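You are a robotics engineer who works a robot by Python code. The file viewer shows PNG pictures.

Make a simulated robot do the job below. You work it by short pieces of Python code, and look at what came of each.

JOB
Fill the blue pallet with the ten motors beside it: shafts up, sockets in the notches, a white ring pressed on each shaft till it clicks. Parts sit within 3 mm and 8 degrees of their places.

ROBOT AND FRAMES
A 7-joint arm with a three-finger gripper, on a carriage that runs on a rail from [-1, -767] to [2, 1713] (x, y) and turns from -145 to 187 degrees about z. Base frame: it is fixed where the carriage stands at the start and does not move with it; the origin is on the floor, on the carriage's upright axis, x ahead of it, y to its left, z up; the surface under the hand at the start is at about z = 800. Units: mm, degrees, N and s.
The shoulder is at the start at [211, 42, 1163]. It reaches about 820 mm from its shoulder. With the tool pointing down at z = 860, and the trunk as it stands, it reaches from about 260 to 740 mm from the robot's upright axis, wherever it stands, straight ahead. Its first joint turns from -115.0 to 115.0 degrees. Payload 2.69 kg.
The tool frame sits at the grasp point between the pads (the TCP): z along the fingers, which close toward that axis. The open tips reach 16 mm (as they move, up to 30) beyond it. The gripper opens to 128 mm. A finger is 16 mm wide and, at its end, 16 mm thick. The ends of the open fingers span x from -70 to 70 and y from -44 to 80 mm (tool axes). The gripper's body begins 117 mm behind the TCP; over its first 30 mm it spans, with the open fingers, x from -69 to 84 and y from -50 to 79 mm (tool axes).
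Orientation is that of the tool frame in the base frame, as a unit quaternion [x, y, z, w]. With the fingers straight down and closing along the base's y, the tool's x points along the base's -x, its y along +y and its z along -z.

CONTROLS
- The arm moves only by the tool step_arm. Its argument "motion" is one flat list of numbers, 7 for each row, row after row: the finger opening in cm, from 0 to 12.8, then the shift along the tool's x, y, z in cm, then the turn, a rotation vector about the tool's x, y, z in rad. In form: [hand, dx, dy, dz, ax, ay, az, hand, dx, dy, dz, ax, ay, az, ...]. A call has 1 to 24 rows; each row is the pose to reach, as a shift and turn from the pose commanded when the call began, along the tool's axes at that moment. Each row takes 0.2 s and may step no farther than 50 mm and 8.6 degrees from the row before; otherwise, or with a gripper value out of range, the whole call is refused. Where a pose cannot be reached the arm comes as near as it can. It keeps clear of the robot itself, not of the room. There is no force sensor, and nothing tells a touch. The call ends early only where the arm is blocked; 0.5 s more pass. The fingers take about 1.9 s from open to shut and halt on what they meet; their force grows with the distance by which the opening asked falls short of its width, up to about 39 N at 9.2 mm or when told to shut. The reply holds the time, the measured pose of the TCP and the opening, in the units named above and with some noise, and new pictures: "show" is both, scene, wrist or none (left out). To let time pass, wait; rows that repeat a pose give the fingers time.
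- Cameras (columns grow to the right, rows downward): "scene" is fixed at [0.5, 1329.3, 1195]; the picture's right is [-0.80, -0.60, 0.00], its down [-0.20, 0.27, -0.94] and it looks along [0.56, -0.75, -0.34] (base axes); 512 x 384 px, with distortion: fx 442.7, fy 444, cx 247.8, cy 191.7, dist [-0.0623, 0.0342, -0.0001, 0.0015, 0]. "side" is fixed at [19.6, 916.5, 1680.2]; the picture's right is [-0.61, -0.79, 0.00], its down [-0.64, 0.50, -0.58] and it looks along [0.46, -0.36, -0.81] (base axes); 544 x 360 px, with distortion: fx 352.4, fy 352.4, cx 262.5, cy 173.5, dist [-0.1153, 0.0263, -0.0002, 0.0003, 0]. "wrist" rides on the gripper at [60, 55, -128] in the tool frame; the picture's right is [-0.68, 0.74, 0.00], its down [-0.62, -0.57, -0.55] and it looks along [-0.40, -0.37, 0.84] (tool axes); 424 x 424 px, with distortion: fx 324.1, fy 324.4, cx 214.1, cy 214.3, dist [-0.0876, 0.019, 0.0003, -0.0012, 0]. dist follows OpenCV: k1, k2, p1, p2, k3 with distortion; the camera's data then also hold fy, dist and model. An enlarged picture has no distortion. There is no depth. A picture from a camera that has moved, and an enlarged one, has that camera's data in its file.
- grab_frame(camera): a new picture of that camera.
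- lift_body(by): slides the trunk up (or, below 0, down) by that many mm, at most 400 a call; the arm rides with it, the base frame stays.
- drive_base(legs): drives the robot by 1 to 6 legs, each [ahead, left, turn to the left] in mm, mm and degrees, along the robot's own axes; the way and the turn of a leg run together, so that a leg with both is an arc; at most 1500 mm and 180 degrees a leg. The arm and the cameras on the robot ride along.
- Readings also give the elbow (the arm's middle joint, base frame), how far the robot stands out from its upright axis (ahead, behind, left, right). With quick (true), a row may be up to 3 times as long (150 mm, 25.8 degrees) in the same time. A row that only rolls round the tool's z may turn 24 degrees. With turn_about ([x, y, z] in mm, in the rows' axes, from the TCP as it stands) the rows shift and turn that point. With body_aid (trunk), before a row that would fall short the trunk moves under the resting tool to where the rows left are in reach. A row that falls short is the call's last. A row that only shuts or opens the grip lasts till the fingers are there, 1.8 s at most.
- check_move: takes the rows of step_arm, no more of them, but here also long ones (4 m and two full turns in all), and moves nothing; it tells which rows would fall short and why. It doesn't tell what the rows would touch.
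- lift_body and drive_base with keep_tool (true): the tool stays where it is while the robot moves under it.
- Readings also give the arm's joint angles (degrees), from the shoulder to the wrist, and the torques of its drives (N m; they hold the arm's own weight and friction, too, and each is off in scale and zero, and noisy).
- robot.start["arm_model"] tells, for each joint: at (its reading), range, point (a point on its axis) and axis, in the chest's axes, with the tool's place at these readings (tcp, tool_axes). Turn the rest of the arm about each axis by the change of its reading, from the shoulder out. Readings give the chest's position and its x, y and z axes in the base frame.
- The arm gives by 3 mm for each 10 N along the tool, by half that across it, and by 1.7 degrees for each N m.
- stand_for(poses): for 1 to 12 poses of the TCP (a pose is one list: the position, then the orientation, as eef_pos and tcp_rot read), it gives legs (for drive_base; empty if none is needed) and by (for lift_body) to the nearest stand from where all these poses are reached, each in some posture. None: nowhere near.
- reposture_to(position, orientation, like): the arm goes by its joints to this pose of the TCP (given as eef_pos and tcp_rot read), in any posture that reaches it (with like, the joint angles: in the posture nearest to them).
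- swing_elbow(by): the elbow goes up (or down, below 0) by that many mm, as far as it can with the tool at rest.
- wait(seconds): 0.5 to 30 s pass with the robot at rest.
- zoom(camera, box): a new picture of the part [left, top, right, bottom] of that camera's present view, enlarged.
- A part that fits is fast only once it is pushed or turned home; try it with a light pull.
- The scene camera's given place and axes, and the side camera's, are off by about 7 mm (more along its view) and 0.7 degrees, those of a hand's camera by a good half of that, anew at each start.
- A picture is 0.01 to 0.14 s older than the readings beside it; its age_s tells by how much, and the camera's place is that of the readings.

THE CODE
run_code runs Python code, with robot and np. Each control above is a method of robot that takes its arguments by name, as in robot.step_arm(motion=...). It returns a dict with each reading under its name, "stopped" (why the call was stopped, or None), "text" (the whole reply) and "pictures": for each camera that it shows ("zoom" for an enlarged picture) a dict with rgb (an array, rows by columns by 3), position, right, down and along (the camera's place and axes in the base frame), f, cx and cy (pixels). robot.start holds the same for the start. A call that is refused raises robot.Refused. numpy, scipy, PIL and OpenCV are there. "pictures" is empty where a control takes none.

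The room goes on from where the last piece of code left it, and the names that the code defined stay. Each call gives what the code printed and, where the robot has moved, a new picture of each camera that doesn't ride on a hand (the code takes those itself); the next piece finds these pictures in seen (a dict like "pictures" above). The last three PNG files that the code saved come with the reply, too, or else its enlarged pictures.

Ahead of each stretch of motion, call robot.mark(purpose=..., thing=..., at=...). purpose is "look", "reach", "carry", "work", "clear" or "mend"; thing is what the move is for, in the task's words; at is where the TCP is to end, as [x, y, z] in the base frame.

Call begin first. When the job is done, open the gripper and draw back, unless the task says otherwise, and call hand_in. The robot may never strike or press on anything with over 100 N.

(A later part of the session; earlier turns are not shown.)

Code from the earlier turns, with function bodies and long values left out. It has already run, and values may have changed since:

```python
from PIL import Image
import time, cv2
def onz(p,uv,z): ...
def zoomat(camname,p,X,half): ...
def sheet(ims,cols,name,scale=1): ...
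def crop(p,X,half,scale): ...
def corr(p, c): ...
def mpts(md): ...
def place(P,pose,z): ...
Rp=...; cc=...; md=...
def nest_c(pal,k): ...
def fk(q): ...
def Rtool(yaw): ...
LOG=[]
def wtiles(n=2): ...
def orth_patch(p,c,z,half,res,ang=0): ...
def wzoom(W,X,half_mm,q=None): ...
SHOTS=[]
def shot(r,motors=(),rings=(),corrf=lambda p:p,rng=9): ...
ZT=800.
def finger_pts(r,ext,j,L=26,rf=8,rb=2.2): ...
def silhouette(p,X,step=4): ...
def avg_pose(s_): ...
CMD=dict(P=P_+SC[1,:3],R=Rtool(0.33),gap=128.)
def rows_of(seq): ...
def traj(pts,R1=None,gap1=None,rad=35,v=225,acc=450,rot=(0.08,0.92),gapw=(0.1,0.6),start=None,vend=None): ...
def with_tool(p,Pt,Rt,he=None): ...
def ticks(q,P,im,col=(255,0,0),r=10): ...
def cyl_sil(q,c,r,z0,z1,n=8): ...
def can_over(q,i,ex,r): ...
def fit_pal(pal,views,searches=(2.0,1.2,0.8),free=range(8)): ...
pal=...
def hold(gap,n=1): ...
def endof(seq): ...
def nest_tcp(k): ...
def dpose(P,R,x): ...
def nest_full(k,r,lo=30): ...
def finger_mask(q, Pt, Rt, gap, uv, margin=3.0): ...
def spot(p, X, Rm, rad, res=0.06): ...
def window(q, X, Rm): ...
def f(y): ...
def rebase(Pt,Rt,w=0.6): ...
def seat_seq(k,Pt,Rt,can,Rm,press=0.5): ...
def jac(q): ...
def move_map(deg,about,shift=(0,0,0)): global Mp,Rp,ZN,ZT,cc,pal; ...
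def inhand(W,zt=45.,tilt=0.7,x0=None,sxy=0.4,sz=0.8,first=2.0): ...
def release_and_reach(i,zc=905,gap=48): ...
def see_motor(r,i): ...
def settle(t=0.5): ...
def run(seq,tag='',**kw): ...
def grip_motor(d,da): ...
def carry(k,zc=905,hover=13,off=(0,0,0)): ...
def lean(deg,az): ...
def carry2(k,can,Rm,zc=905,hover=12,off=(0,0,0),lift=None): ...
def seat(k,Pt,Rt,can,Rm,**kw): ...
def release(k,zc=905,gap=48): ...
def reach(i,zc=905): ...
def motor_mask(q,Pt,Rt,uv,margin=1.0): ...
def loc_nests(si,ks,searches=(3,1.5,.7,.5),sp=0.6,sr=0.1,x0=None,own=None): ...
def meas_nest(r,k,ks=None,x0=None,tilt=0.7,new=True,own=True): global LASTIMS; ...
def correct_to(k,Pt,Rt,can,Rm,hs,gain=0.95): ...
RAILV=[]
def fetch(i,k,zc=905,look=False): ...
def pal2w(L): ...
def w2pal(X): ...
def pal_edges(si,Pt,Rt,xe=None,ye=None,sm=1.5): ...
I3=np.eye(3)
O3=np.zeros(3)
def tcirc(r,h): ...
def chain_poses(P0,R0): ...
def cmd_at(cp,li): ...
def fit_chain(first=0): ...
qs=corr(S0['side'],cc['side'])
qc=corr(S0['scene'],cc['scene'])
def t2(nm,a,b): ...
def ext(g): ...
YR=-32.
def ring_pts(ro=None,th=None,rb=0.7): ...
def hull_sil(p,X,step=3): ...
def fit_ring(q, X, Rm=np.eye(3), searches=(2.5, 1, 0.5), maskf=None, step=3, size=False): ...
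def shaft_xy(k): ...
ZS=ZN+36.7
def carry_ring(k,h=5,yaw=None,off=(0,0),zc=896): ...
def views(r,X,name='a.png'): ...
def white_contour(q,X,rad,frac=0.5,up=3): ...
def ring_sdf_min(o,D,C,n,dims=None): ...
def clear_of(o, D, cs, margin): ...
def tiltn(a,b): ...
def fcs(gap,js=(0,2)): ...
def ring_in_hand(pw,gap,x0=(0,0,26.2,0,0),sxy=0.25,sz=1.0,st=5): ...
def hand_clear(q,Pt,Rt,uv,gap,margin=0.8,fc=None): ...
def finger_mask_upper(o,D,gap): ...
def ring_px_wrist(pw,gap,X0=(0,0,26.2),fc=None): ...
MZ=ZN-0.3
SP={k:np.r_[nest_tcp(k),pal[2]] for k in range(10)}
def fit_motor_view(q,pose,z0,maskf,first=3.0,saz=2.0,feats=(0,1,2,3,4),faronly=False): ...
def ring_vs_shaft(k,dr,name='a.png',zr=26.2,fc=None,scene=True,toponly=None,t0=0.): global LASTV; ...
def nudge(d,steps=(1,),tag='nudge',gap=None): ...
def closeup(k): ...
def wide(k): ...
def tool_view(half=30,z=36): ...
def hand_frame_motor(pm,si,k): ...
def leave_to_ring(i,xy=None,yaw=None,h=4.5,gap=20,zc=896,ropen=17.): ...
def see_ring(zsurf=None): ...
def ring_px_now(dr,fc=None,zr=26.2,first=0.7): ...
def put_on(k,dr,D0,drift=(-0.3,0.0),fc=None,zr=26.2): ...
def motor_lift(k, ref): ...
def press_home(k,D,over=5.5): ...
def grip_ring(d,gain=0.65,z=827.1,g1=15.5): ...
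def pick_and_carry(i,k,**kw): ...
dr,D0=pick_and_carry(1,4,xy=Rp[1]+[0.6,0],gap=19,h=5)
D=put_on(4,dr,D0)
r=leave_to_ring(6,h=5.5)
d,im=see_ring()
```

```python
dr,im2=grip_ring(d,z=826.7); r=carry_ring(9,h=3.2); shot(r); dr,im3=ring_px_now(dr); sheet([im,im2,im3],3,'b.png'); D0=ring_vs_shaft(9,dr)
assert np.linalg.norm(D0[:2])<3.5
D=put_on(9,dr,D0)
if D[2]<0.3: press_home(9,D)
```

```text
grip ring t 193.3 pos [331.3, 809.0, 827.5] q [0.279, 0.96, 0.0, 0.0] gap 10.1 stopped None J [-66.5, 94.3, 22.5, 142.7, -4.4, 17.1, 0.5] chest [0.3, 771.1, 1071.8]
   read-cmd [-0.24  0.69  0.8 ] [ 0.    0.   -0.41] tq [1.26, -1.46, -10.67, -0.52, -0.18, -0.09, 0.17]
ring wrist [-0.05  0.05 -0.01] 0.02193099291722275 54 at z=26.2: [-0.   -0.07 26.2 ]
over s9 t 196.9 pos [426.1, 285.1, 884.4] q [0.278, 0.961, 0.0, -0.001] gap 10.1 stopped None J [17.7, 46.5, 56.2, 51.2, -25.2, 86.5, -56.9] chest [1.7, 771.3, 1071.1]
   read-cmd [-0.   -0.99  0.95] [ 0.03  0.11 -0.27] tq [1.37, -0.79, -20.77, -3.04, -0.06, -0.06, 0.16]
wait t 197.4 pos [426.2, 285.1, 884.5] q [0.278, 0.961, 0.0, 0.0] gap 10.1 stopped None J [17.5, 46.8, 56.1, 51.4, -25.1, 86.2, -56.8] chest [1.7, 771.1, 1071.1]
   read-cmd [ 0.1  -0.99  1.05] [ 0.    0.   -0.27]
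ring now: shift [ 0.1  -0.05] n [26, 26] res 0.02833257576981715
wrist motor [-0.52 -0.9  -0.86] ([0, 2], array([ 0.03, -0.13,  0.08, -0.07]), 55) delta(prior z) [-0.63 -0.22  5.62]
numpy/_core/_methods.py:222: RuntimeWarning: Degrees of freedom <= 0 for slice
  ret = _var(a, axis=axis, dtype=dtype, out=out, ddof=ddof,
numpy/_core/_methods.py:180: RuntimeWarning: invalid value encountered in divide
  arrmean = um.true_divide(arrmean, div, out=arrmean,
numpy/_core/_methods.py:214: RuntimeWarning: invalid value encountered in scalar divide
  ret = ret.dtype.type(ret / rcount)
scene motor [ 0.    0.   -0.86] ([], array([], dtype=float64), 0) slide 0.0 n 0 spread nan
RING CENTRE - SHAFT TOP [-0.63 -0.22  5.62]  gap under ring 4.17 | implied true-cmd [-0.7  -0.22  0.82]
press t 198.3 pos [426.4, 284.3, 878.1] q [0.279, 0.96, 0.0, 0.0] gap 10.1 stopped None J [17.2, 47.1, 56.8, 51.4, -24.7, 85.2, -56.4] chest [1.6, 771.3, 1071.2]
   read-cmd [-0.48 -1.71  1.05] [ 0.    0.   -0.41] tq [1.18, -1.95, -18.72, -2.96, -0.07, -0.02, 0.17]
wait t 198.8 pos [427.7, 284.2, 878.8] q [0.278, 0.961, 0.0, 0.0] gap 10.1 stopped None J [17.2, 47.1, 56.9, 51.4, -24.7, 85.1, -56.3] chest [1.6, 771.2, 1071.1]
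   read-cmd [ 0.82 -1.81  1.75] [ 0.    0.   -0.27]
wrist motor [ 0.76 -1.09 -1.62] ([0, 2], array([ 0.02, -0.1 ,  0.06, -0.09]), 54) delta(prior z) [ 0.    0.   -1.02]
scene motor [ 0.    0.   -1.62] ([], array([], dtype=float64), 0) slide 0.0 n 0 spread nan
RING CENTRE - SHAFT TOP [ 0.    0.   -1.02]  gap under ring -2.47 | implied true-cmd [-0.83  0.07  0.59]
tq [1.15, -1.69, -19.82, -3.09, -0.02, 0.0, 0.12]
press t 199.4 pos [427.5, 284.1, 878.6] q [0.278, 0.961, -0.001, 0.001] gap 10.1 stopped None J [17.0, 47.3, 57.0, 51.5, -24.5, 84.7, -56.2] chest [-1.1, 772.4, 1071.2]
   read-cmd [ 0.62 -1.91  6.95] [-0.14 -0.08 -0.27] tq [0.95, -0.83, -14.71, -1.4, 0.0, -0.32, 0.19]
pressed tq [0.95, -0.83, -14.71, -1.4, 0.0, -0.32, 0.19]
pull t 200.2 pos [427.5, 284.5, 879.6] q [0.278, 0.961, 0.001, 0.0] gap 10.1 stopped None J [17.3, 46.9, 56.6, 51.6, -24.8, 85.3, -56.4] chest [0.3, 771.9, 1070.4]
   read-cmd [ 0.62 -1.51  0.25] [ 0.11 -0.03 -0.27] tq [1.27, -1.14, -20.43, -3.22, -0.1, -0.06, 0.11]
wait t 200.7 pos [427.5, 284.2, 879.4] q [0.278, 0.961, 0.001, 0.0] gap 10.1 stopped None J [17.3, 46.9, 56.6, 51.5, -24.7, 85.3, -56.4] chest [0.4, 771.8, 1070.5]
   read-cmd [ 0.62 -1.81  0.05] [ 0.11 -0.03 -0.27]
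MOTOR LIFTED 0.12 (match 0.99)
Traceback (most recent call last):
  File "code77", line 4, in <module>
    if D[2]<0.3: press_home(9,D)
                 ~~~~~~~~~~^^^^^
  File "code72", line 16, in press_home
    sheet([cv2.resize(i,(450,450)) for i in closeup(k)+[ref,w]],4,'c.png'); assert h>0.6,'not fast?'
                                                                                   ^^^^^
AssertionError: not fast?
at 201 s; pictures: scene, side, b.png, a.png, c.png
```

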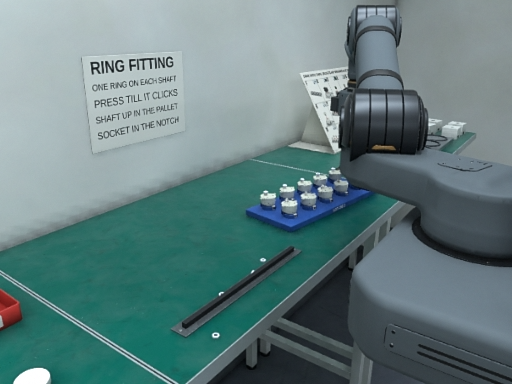

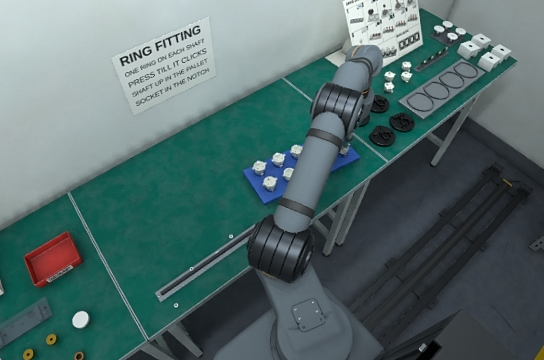

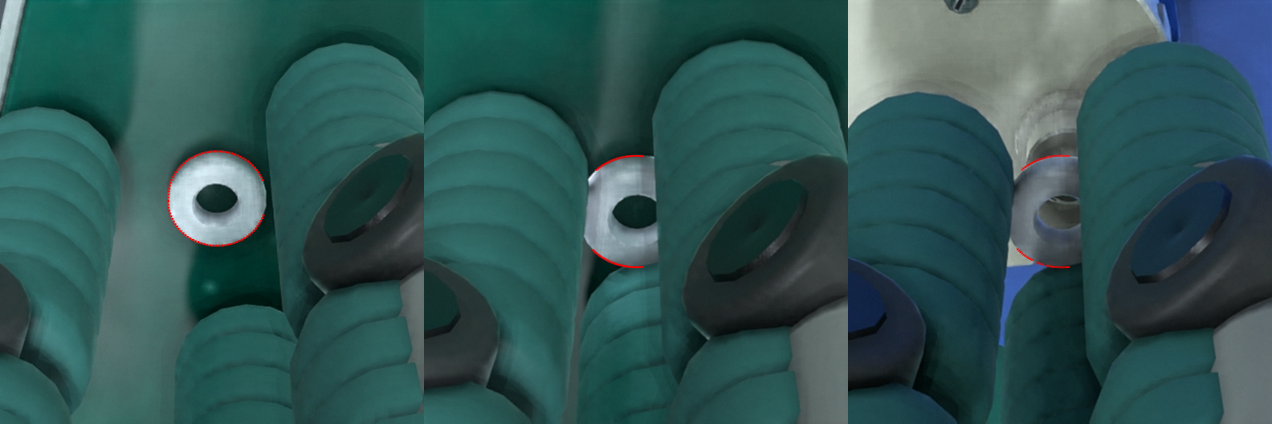

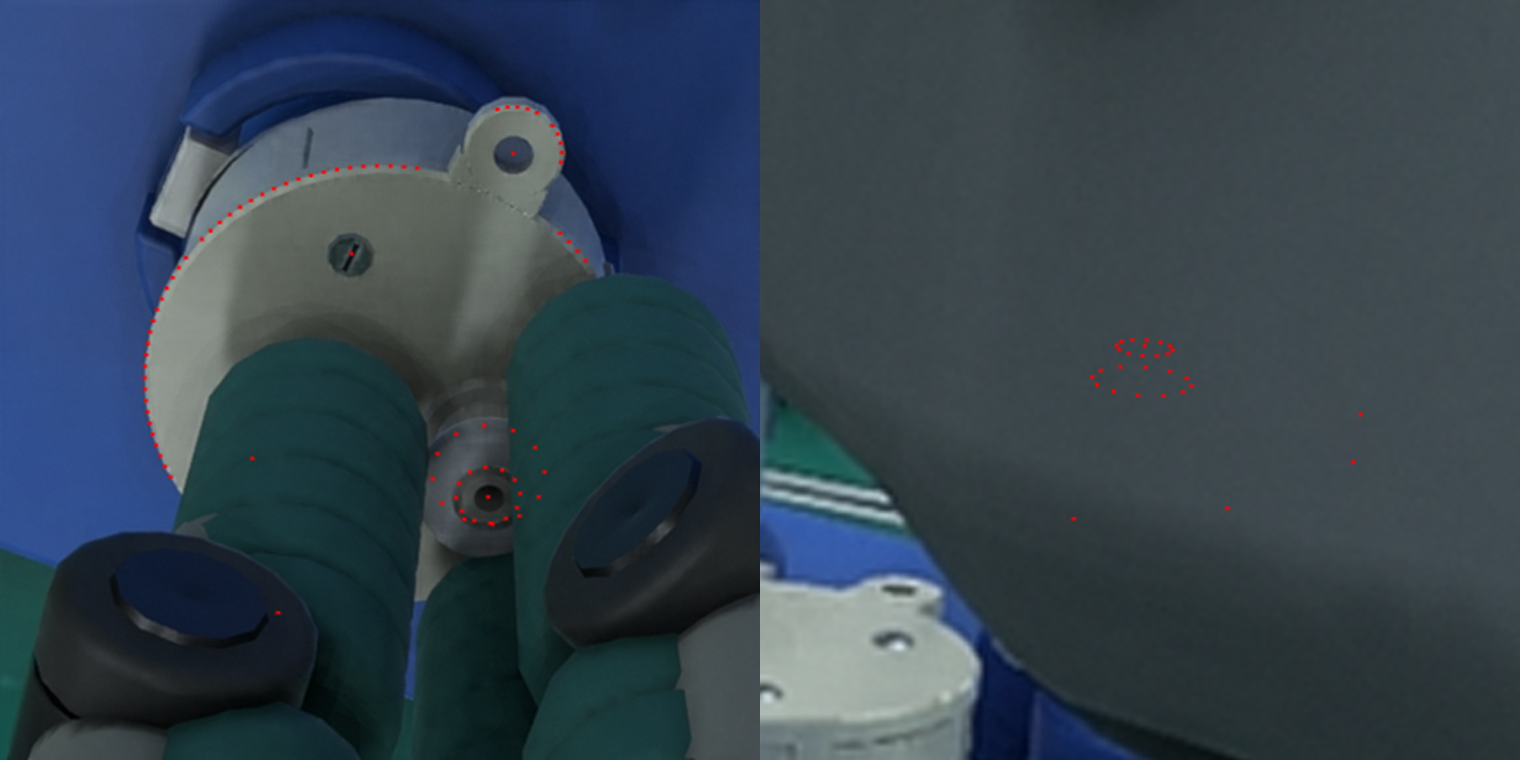

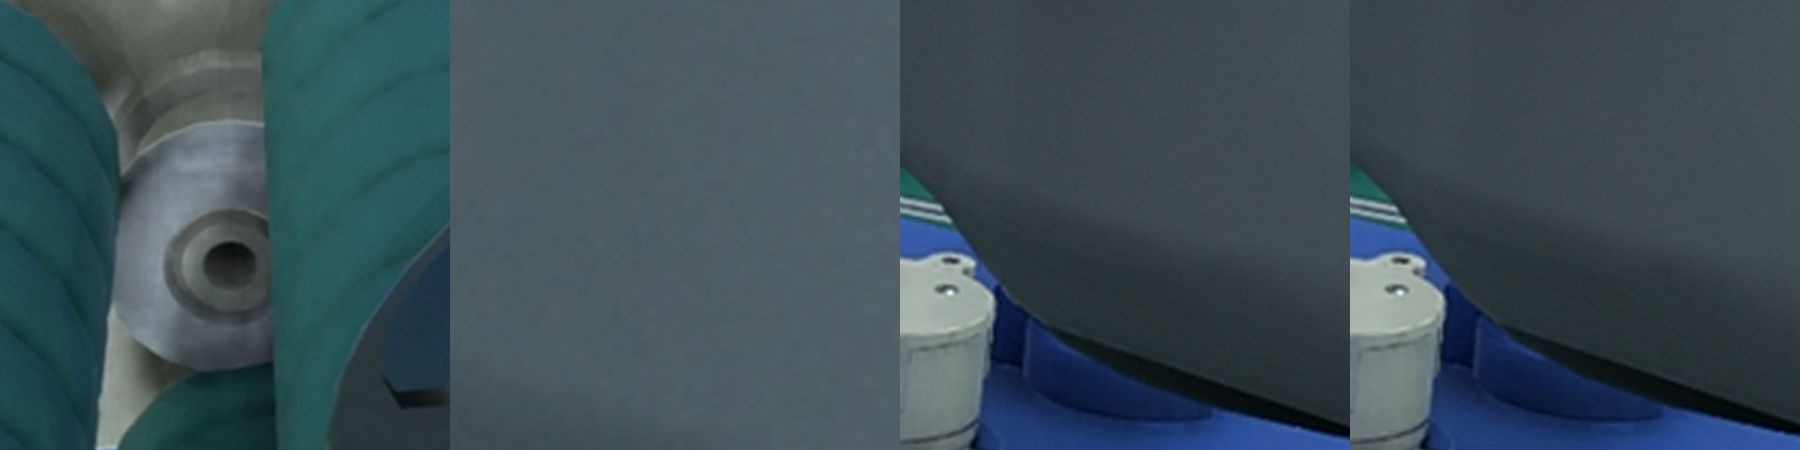

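```python
def wrist_lift(qprev,xw,k):
    # shifts, in the hand's own view, of the motor's ear and of the nest's rim since qprev
    W=SHOTS[-1]['W']; pn=wzoom(W,[6,6,40],30,with_tool(W,O3,I3)); qn=dict(pn); qn.update({a:qprev[a] for a in('position','right','down','along')}); out=[]
    c=nest_c(pal,k); a=np.radians(pal[2]-68)
    for X,z,half in((place(mpts(md)[:1],xw,MZ)[0],MZ+28.6,4.5),(np.r_[c+16*np.array([np.cos(a),np.sin(a)]),0],pal[7],7)):
        if z==pal[7]: X=X+1.0*np.r_[np.cos(a),np.sin(a),0]
        A,_=orth_patch(qprev,X,z,half,0.1); B,_=orth_patch(qn,X,z,half+3,0.1)
        if z==pal[7]: A=A[A.shape[0]//2-25:]; B=B[B.shape[0]//2-55:]
        sc=cv2.matchTemplate(B[...,2].astype(np.float32),A[...,2].astype(np.float32),cv2.TM_CCOEFF_NORMED); iy,ix=np.unravel_index(sc.argmax(),sc.shape); out.append((np.array([ix-30,iy-30])*0.1,sc.max()))
    print('motor shift, nest shift in hand view',out); return qn
qn=wrist_lift(LASTV['q'],LASTV['xw'],9)
X=np.r_[SP[9][:2],MZ+24]+[0,6,0]
sheet([np.clip(crop(q_,X,170,2)['rgb']*1.4,0,255).astype(np.uint8) for q_ in(LASTV['q'],qn)],2,'a.png')
```

```text
motor shift, nest shift in hand view [(array([0., 0.]), np.float32(0.97889906)), (array([ 0.9, -3. ]), np.float32(0.22547477))]
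at 201 s; pictures: a.png
```

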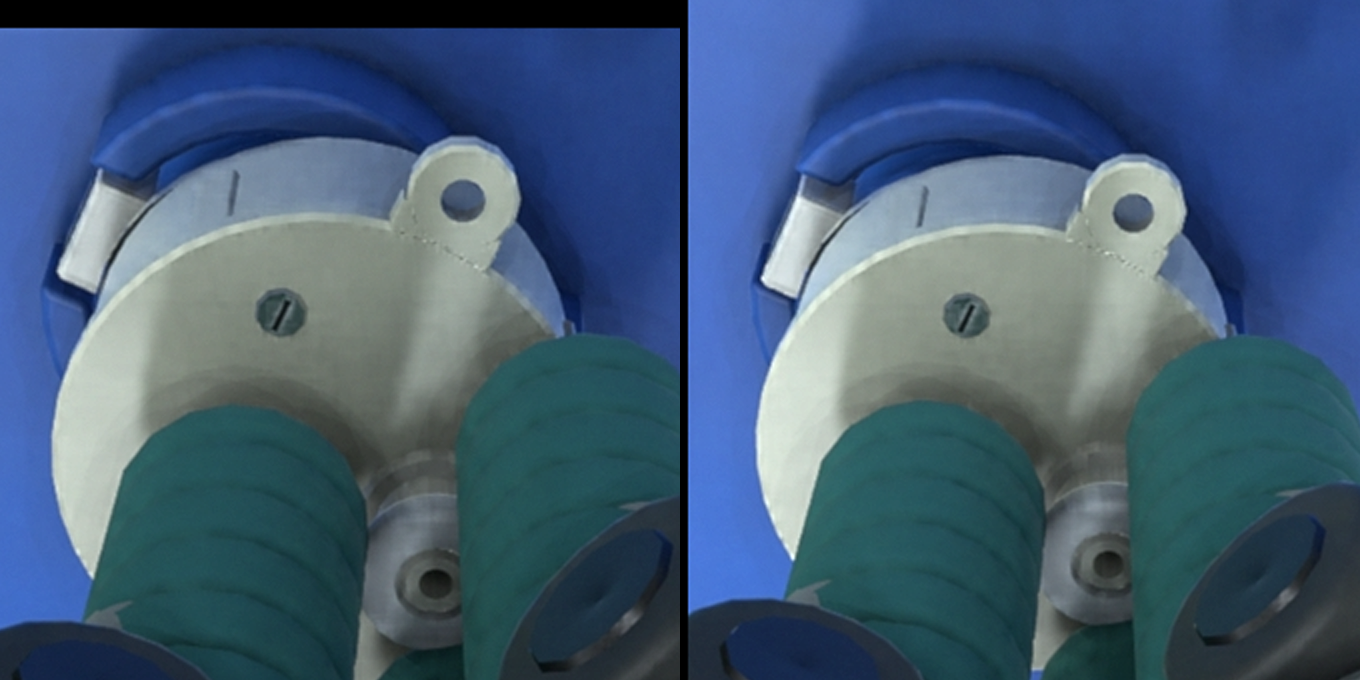

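```python
def press_home(k,D,over=5.5):
    e=LOG[-1][1]['ringerr']; pre=max(0,e[2]-0.4); qprev,xw=LASTV['q'],LASTV['xw']
    down=over-pre+max(0,D[2]+1.3)
    r=nudge([0,0,-down],(0.5,1),'press'); print('pressed tq',r['joint torques']); ref=wide(k)
    r=nudge([0,0,over+2.5],(0.7,1),'pull'); r=settle(); shot(r); h,c,w=motor_lift(k,ref); print('MOTOR LIFTED %.2f (match %.2f)'%(h,c),r['joint torques'])
    wrist_lift(qprev,xw,k)
    sheet([cv2.resize(i,(450,450)) for i in closeup(k)+[ref,w]],4,'c.png'); assert h>0.6,'not fast?'
    r=nudge([0,0,-(h+0.7)],(1,),'press'); return h
r=nudge([0,0,-2.0],(1,),'press')
r=leave_to_ring(5,h=5.5); shot(r); d,im=see_ring(); RAILV.append((len(SHOTS)-1,wtiles(3))); assert np.linalg.norm(d)<4
dr,im2=grip_ring(d,z=826.7); r=carry_ring(8,h=3.2); shot(r); dr,im3=ring_px_now(dr); sheet([im,im2,im3],3,'b.png'); D0=ring_vs_shaft(8,dr)
```

```text
press t 201.6 pos [427.3, 285.2, 877.9] q [0.278, 0.961, 0.001, 0.0] gap 10.1 stopped None J [17.2, 47.1, 56.8, 51.6, -24.6, 84.9, -56.3] chest [0.3, 772.0, 1070.5]
   read-cmd [ 0.42 -0.81  0.55] [ 0.11 -0.03 -0.27] tq [0.99, -0.71, -19.01, -2.52, -0.03, -0.16, 0.17]
open t 202.2 pos [426.9, 285.4, 876.3] q [0.278, 0.961, 0.0, 0.001] gap 20.2 stopped None J [17.0, 47.3, 56.9, 51.8, -24.4, 84.6, -56.2] chest [0.4, 771.9, 1070.5]
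   read-cmd [ 0.02 -0.61 -1.05] [-0.03 -0.11 -0.27] tq [1.1, -0.83, -20.48, -2.9, -0.09, -0.09, 0.14]
around r5 t 206.4 pos [334.5, 945.1, 833.8] q [0.278, 0.96, 0.0, 0.0] gap 20.2 stopped None J [-85.9, 82.8, 23.9, 135.2, -6.3, 24.2, 29.9] chest [0.3, 771.9, 1070.7]
   read-cmd [-0.42 -0.02 -0.09] [ 0.   0.  -0.3] tq [0.93, -0.77, -11.89, -0.96, -0.07, -0.17, 0.09]
ring offset [0.1  0.34] res 0.014404746252074933 102
grip ring t 207.8 pos [334.5, 944.2, 827.0] q [0.276, 0.961, 0.001, -0.001] gap 10.0 stopped None J [-86.0, 83.0, 25.1, 135.4, -5.8, 22.6, 29.7] chest [0.1, 771.7, 1070.6]
   read-cmd [-0.49 -1.15  0.3 ] [ 0.14  0.08 -0.05] tq [1.68, -2.0, -10.78, -1.3, -0.17, -0.2, 0.15]
ring wrist [-0.2  -0.26 -0.  ] 0.018411711045366295 53 at z=26.2: [ 0.35  0.05 26.2 ]
over s8 t 211.8 pos [436.7, 348.4, 882.0] q [0.276, 0.961, 0.002, -0.002] gap 10.0 stopped None J [2.3, 60.3, 51.1, 63.0, -22.0, 78.0, -52.4] chest [2.3, 772.9, 1072.3]
   read-cmd [ 0.24 -2.88 -1.45] [ 0.28  0.16 -0.05] tq [1.13, -0.92, -19.8, -2.8, -0.06, -0.08, 0.17]
wait t 212.3 pos [436.6, 348.4, 882.1] q [0.276, 0.961, 0.001, -0.001] gap 10.0 stopped None J [2.1, 60.6, 51.0, 63.1, -21.9, 77.7, -52.3] chest [2.3, 772.7, 1072.2]
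   read-cmd [ 0.14 -2.88 -1.35] [ 0.14  0.08 -0.05]
ring now: shift [-0.02  0.09] n [25, 25] res 0.03007836219465037
wrist motor [ 0.04 -0.   -0.16] ([0, 2], array([ 0.03, -0.14,  0.07, -0.08]), 60) delta(prior z) [-0.2  -2.38  3.4 ]
scene motor [ 0.    0.   -0.16] ([], array([], dtype=float64), 0) slide 0.0 n 0 spread nan
RING CENTRE - SHAFT TOP [-0.2  -2.38  3.4 ]  gap under ring 1.95 | implied true-cmd [ 0.06 -2.54 -1.4 ]
at 212 s; pictures: scene, side, b.png, a.png
```

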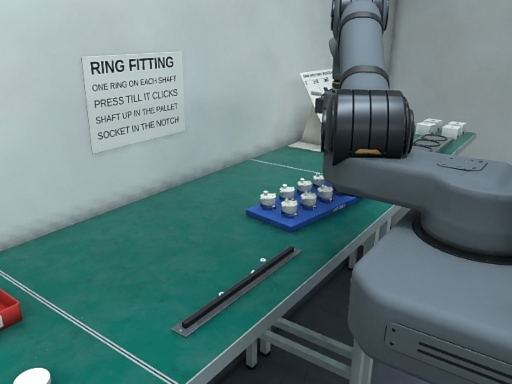

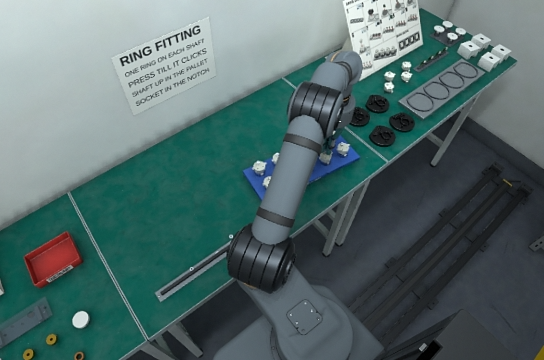

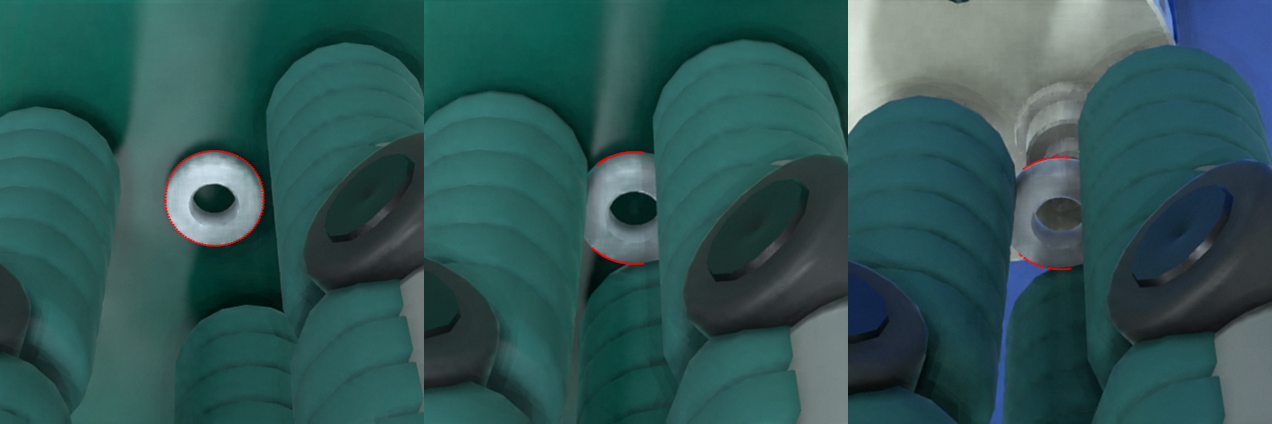

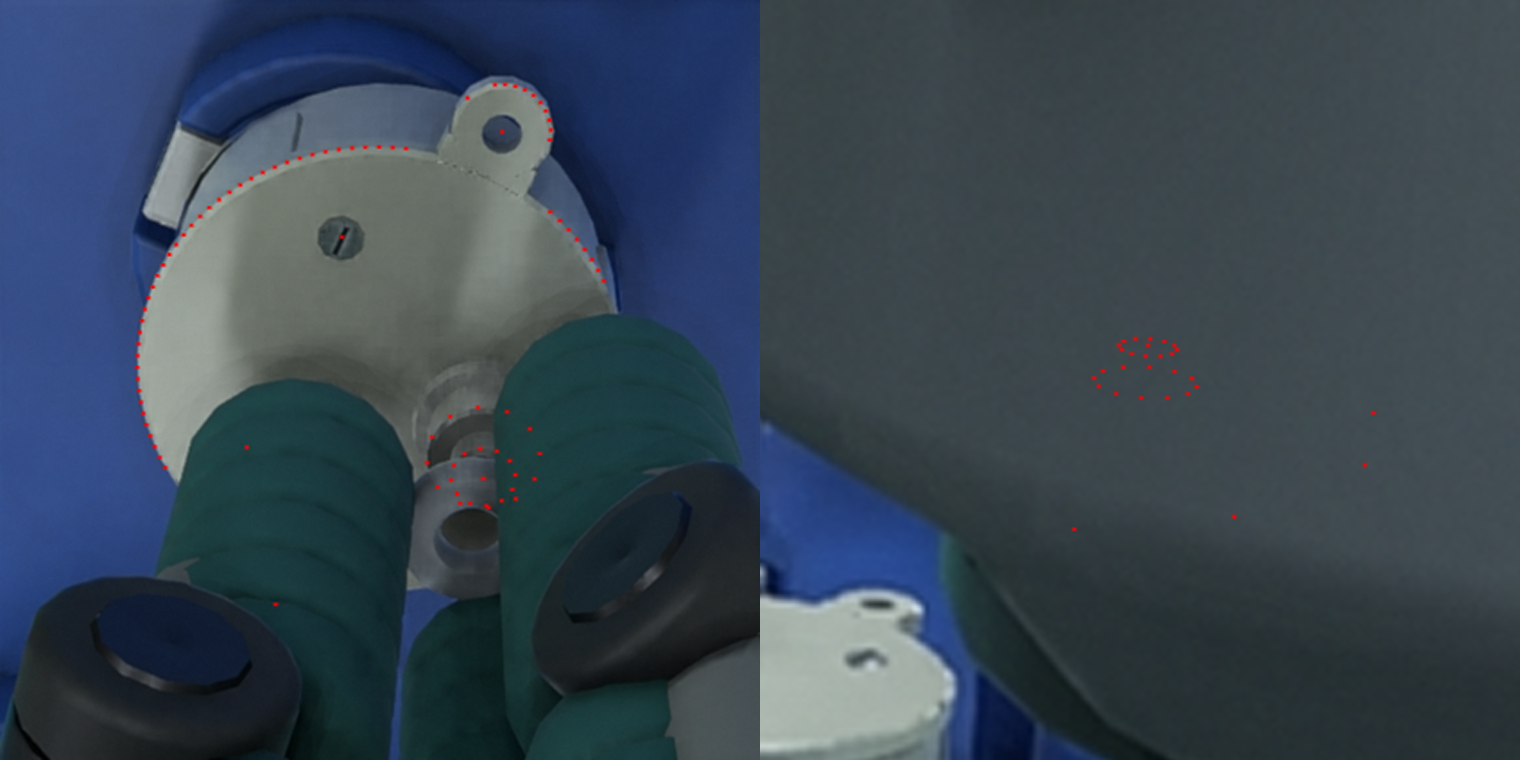

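```python
import warnings; warnings.filterwarnings('ignore')
D0=D0+np.array([0.07,-0.28,-0.5])
D=put_on(8,dr,D0,drift=(-0.2,0.5)); sheet(closeup(8)[:1],1,'b.png')
```

```text
press t 213.3 pos [437.7, 353.4, 877.6] q [0.276, 0.961, 0.001, 0.0] gap 10.0 stopped None J [1.2, 61.4, 51.2, 63.9, -21.5, 76.5, -51.8] chest [2.2, 772.7, 1072.3]
   read-cmd [ 1.06  0.26 -1.06] [ 0.11 -0.03 -0.05] tq [0.97, -0.7, -18.75, -2.39, -0.03, 0.12, 0.08]
wait t 213.8 pos [437.7, 353.4, 877.6] q [0.276, 0.961, 0.001, 0.0] gap 10.0 stopped None J [1.2, 61.5, 51.2, 63.9, -21.5, 76.5, -51.9] chest [2.3, 772.7, 1072.3]
   read-cmd [ 1.06  0.26 -1.06] [ 0.11 -0.03 -0.05]
wrist motor [0.49 1.75 0.57] ([0, 2], array([ 0.04, -0.12,  0.06, -0.05]), 53) delta(prior z) [-0.07 -0.16 -1.48]
scene motor [0.   0.   0.57] ([], array([], dtype=float64), 0) slide 0.0 n 0 spread nan
RING CENTRE - SHAFT TOP [-0.07 -0.16 -1.48]  gap under ring -2.93 | implied true-cmd [-0.02 -2.17 -1.48]
tq [1.25, -1.39, -18.6, -2.61, -0.13, 0.26, 0.11]
at 214 s; pictures: scene, side, a.png, b.png
```

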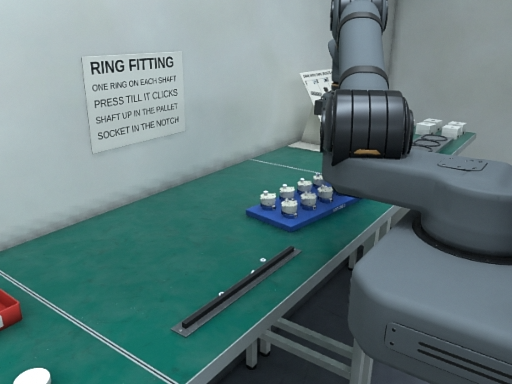

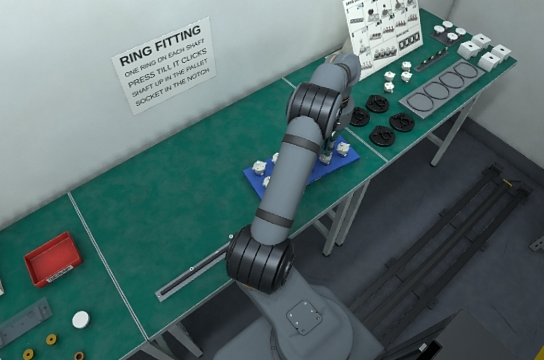

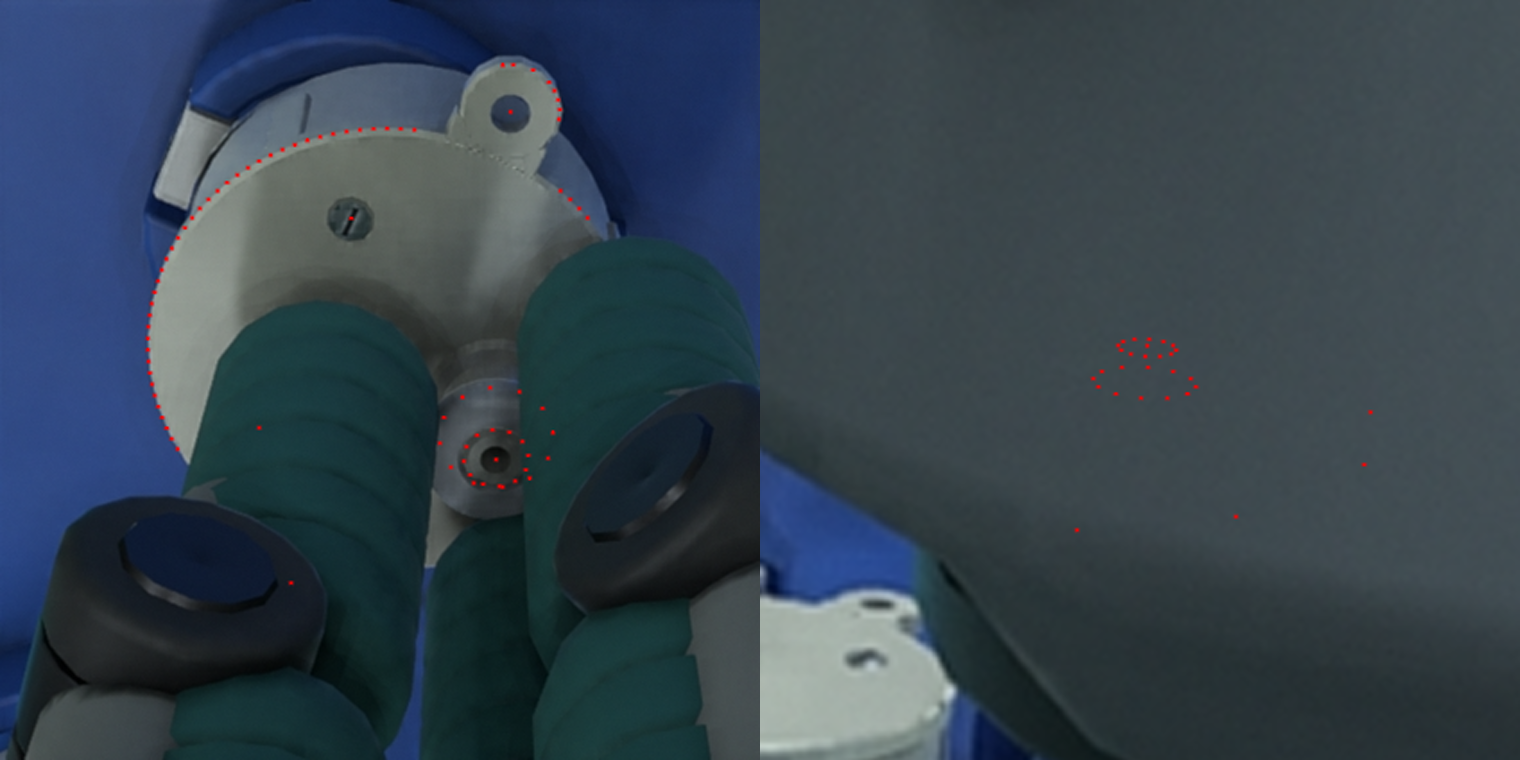

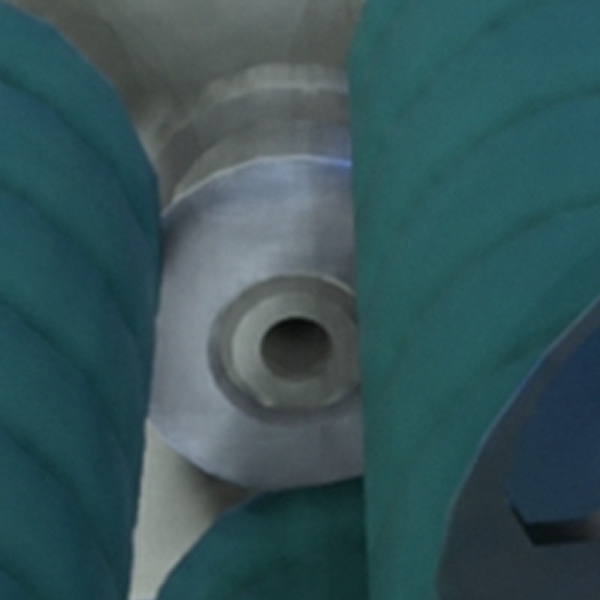

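```python
def wide_side(k):
    X=np.r_[SP[k][:2],ZS-14]; return crop(corr(zoomat('side',qs,X,45.3),cc['side']),X,50,6)['rgb']
qprev,xw=LASTV['q'],LASTV['xw']
r=nudge([0,0,-5.0],(0.5,1),'press'); ref=wide_side(8)
r=nudge([0,0,8.6],(0.7,1),'pull'); r=settle(); print(r['joint torques']); shot(r); qn=wrist_lift(qprev,xw,8)
def same_view(q_,qref,X,h=170,s=2):
    ref_=crop(qref,X,h,s); H=np.array([[ref_['f']/q_['f'],0,ref_['cx']-q_['cx']*ref_['f']/q_['f']],[0,ref_['f']/q_['f'],ref_['cy']-q_['cy']*ref_['f']/q_['f']]]); return cv2.warpAffine(q_['rgb'],H,ref_['rgb'].shape[1::-1],flags=cv2.INTER_CUBIC)
X=np.r_[SP[8][:2],MZ+24]+[0,6,0]
sheet([np.clip(same_view(q_,qprev,X,150)*1.4,0,255).astype(np.uint8) for q_ in(qprev,qn)]+[ref,wide_side(8)],2,'a.png')
```

```text
press t 214.3 pos [437.5, 353.3, 877.3] q [0.275, 0.962, -0.001, 0.003] gap 10.0 stopped None J [0.9, 61.8, 51.2, 64.1, -21.3, 75.9, -51.8] chest [-0.2, 772.6, 1072.6]
   read-cmd [0.86 0.16 3.64] [-0.2  -0.3   0.09] tq [0.97, -0.52, -13.13, -0.58, -0.15, 0.26, 0.15]
pull t 215.1 pos [436.6, 353.8, 880.5] q [0.275, 0.961, 0.0, 0.0] gap 10.0 stopped None J [1.2, 61.3, 50.8, 64.1, -21.6, 76.8, -51.8] chest [0.3, 771.8, 1072.4]
   read-cmd [-0.04  0.66 -1.76] [0.   0.   0.06] tq [1.53, -1.92, -19.21, -3.11, -0.12, 0.19, 0.18]
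wait t 215.6 pos [436.7, 353.6, 880.6] q [0.275, 0.961, 0.0, 0.0] gap 10.0 stopped None J [1.3, 61.3, 50.8, 64.1, -21.6, 76.8, -51.8] chest [0.3, 771.8, 1072.4]
   read-cmd [ 0.06  0.46 -1.66] [0.   0.   0.06]
[1.1, -1.37, -19.58, -3.11, -0.04, 0.09, 0.14]
motor shift, nest shift in hand view [(array([-0.3, -0.1]), np.float32(0.9510901)), (array([-0.6, -2.8]), np.float32(0.4001453))]
at 216 s; pictures: scene, side, a.png
```

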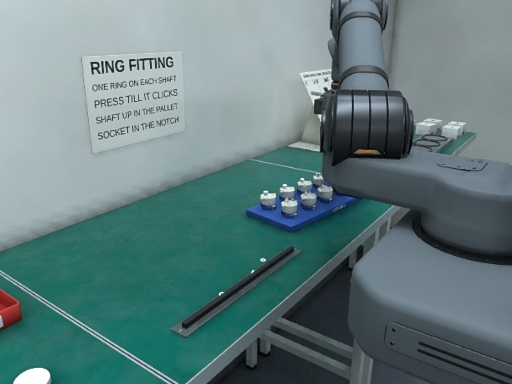

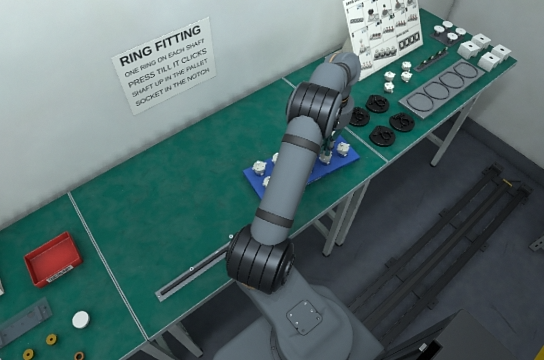

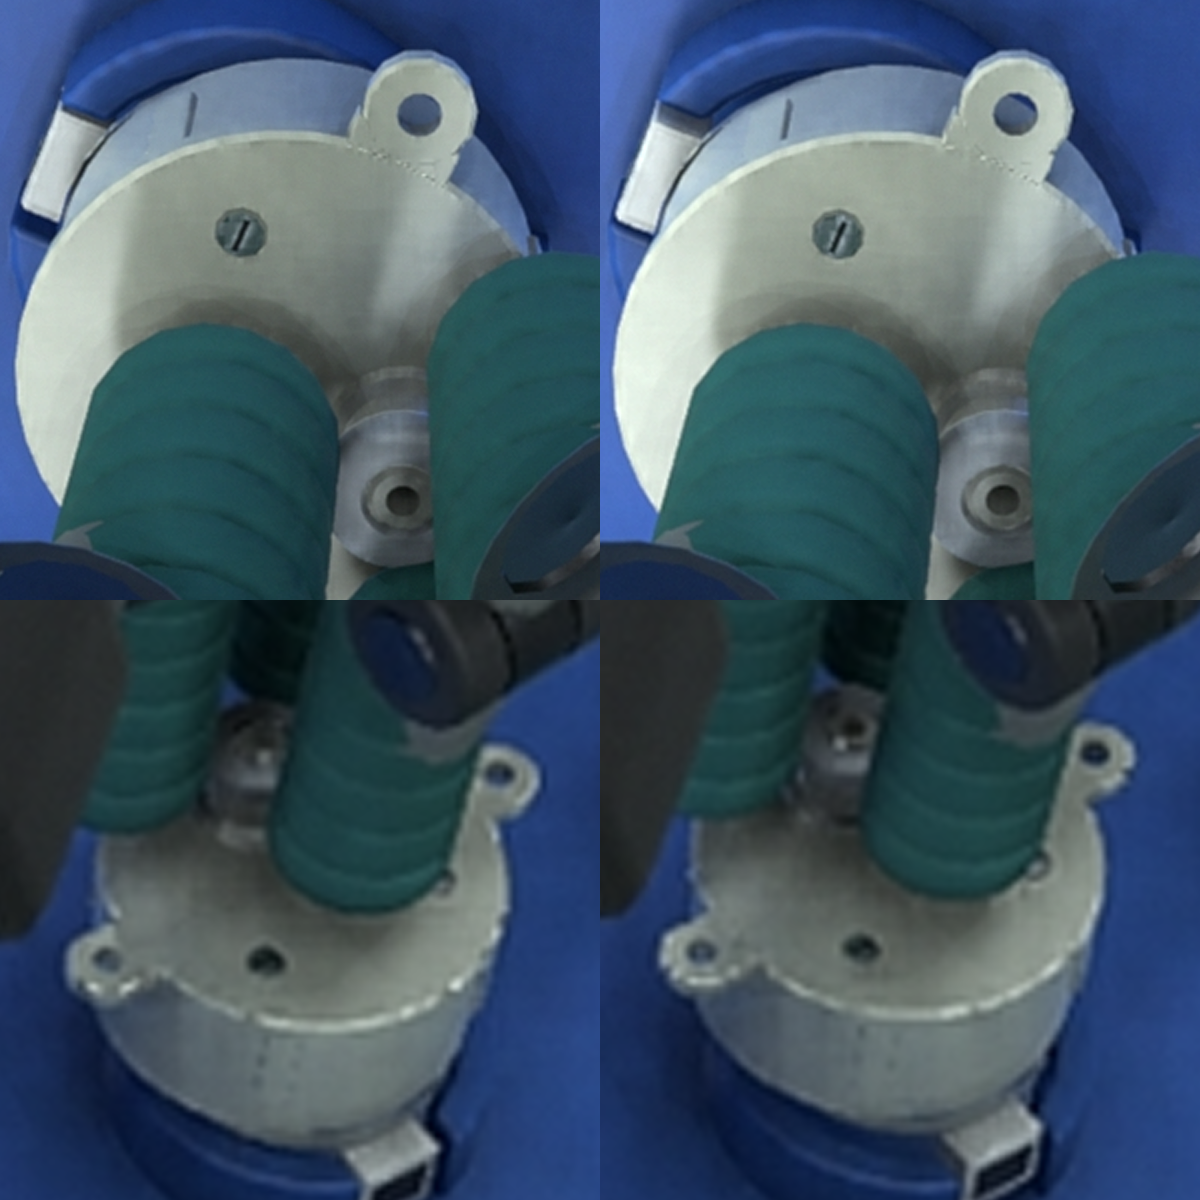

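```python
r=nudge([0,0,-2.7],(1,),'press')
r=leave_to_ring(2,xy=Rp[2]+[8.4,0],yaw=30,h=6); r=settle(); W,_=shot(r)
def see_pinch(X0,zsurf,name='a.png',edges=True):
    global LP
    W=SHOTS[-1]['W']; Pt,Rt=avg_pose(SHOTS[-1]); Pt=Pt+[-0.3,0.2,-0.3]; gap=SHOTS[-1]['r']['finger_gap']; X=np.r_[X0,zsurf+1.45]
    p=wzoom(W,X,24,with_tool(W,Pt,Rt)); q=with_tool(p,Pt,Rt)
    uv,pts,d,res=fit_ring(q,X,searches=(3.5,1.5,.7,.4),maskf=lambda u:hand_clear(q,Pt,Rt,u,gap+0.9,0.6)); Xr=onz(q,uv,zsurf+1.45)[0]
    im=ticks(q,pts,np.clip(p['rgb']*1.2,0,255).astype(np.uint8),r=7); sh=Xr-X
    ys=np.arange(-14,14.1,2)+X0[1]; ticks(q,np.array([[x+sh[0],y,z] for x,z in((395.3,802.2),(384.4,802.2),(384.4,811.2)) for y in ys]),im,(255,255,0),r=8)
    ps=corr(zoomat('scene',qc,X+[5,0,8],42.7),cc['scene']); q2=crop(ps,X+[5,0,6],110,3.4); im2=np.clip(q2['rgb']*1.3,0,255).astype(np.uint8)
    Pv=Pt-sh*[1,1,0]
    for j in range(3): ticks(q2,silhouette(q2,finger_pts(gap/2+8,ext2(gap),j,6)@Rt.T+Pv,8)[0],im2,r=10)
    sheet([cv2.resize(im,(748,748),interpolation=cv2.INTER_CUBIC),im2],2,name); LP=dict(q=q,q2=q2,Pt=Pt,Rt=Rt,Pv=Pv,Xr=Xr)
    print('ring - tool',(Xr-Pt)[:2],'res',res,len(pts),'tool in map',Pv,'true-cmd',Pv-CMD['P']); return Xr-Pt
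def ext2(g): return np.interp(g,[0,10,14,20,35,54],[26.6,27.6,28.1,28.8,29.7,29.5])
d=see_pinch(Rp[2],ZT)
```

```text
press t 216.1 pos [436.4, 352.7, 879.2] q [0.275, 0.961, 0.0, 0.0] gap 10.0 stopped None J [1.3, 61.4, 51.0, 64.1, -21.5, 76.5, -51.9] chest [0.3, 771.7, 1072.5]
   read-cmd [-0.24 -0.44 -0.36] [0.   0.   0.06] tq [1.12, -1.14, -19.52, -2.74, -0.08, 0.16, 0.12]
open t 216.9 pos [436.4, 352.8, 879.2] q [0.275, 0.961, 0.0, 0.0] gap 19.5 stopped None J [1.3, 61.4, 51.0, 64.1, -21.5, 76.5, -51.9] chest [0.3, 771.8, 1072.4]
   read-cmd [-0.24 -0.34 -0.36] [0.   0.   0.06] tq [1.41, -1.43, -19.47, -3.03, -0.13, -0.02, 0.12]
around r2 t 220.4 pos [414.0, 728.5, 833.2] q [-0.257, 0.966, 0.001, -0.002] gap 19.5 stopped None J [-55.9, 89.6, 30.6, 120.6, -8.6, 33.6, -71.6] chest [-0.1, 771.8, 1071.1]
   read-cmd [ 0.51  0.62 -1.19] [ 0.05  0.25 -0.2 ] tq [1.07, -1.53, -13.76, -1.7, -0.05, -0.14, 0.15]
wait t 220.9 pos [414.4, 728.5, 833.3] q [-0.257, 0.966, 0.001, -0.002] gap 19.5 stopped None J [-55.9, 89.6, 30.5, 120.6, -8.6, 33.5, -71.6] chest [-0.0, 771.7, 1071.1]
   read-cmd [ 0.91  0.62 -1.09] [ 0.05  0.25 -0.2 ]
ring - tool [-8.84 -0.19] res 0.012950489264786813 90 tool in map [413.93 728.07 832.9 ] true-cmd [ 0.44  0.19 -1.49]
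at 221 s; pictures: scene, side, a.png
```

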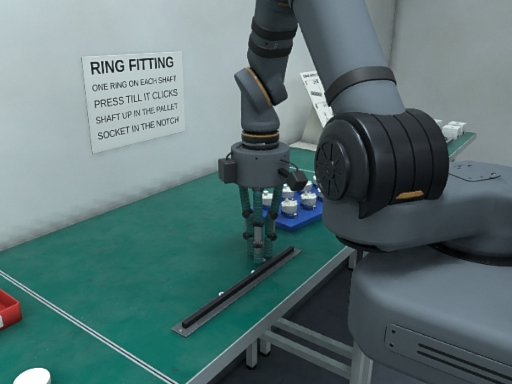

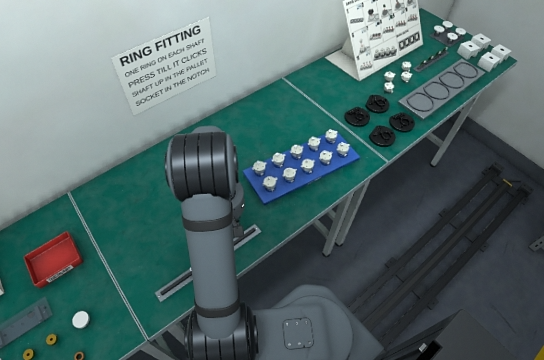

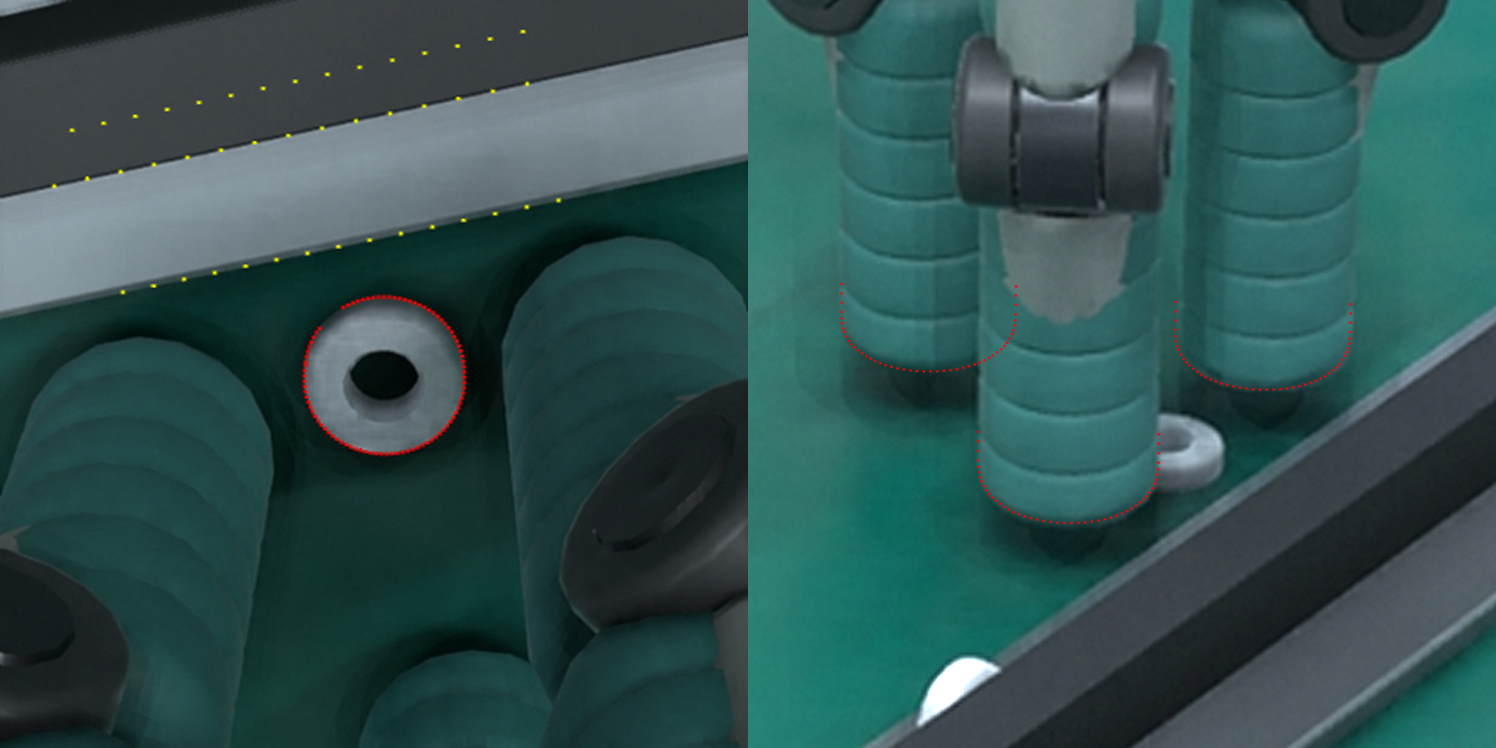

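```python
xy_=CMD['P'][:2]+[-0.7,-0.15]
r=run([(np.r_[xy_,831.],CMD['R'],20.),(np.r_[xy_,828.5],CMD['R'],20.),(np.r_[xy_,828.5],CMD['R'],9.5)],'pinch'); W,_=shot(r); d=see_pinch(Rp[2],ZT)
```

```text
pinch t 223.1 pos [413.3, 726.7, 828.4] q [-0.259, 0.966, -0.001, 0.0] gap 10.5 stopped None J [-56.1, 89.9, 31.3, 121.0, -8.2, 32.2, -71.8] chest [-0.1, 771.7, 1071.1]
   read-cmd [ 0.51 -1.03 -0.1 ] [-0.11 -0.03  0.02] tq [1.09, -1.27, -13.89, -1.46, -0.21, -0.08, 0.17]
ring - tool [-6.98  0.85] res 0.06975135282429097 9 tool in map [412.07 727.04 827.74] true-cmd [-0.72 -0.7  -0.76]
at 223 s; pictures: scene, side, a.png
```

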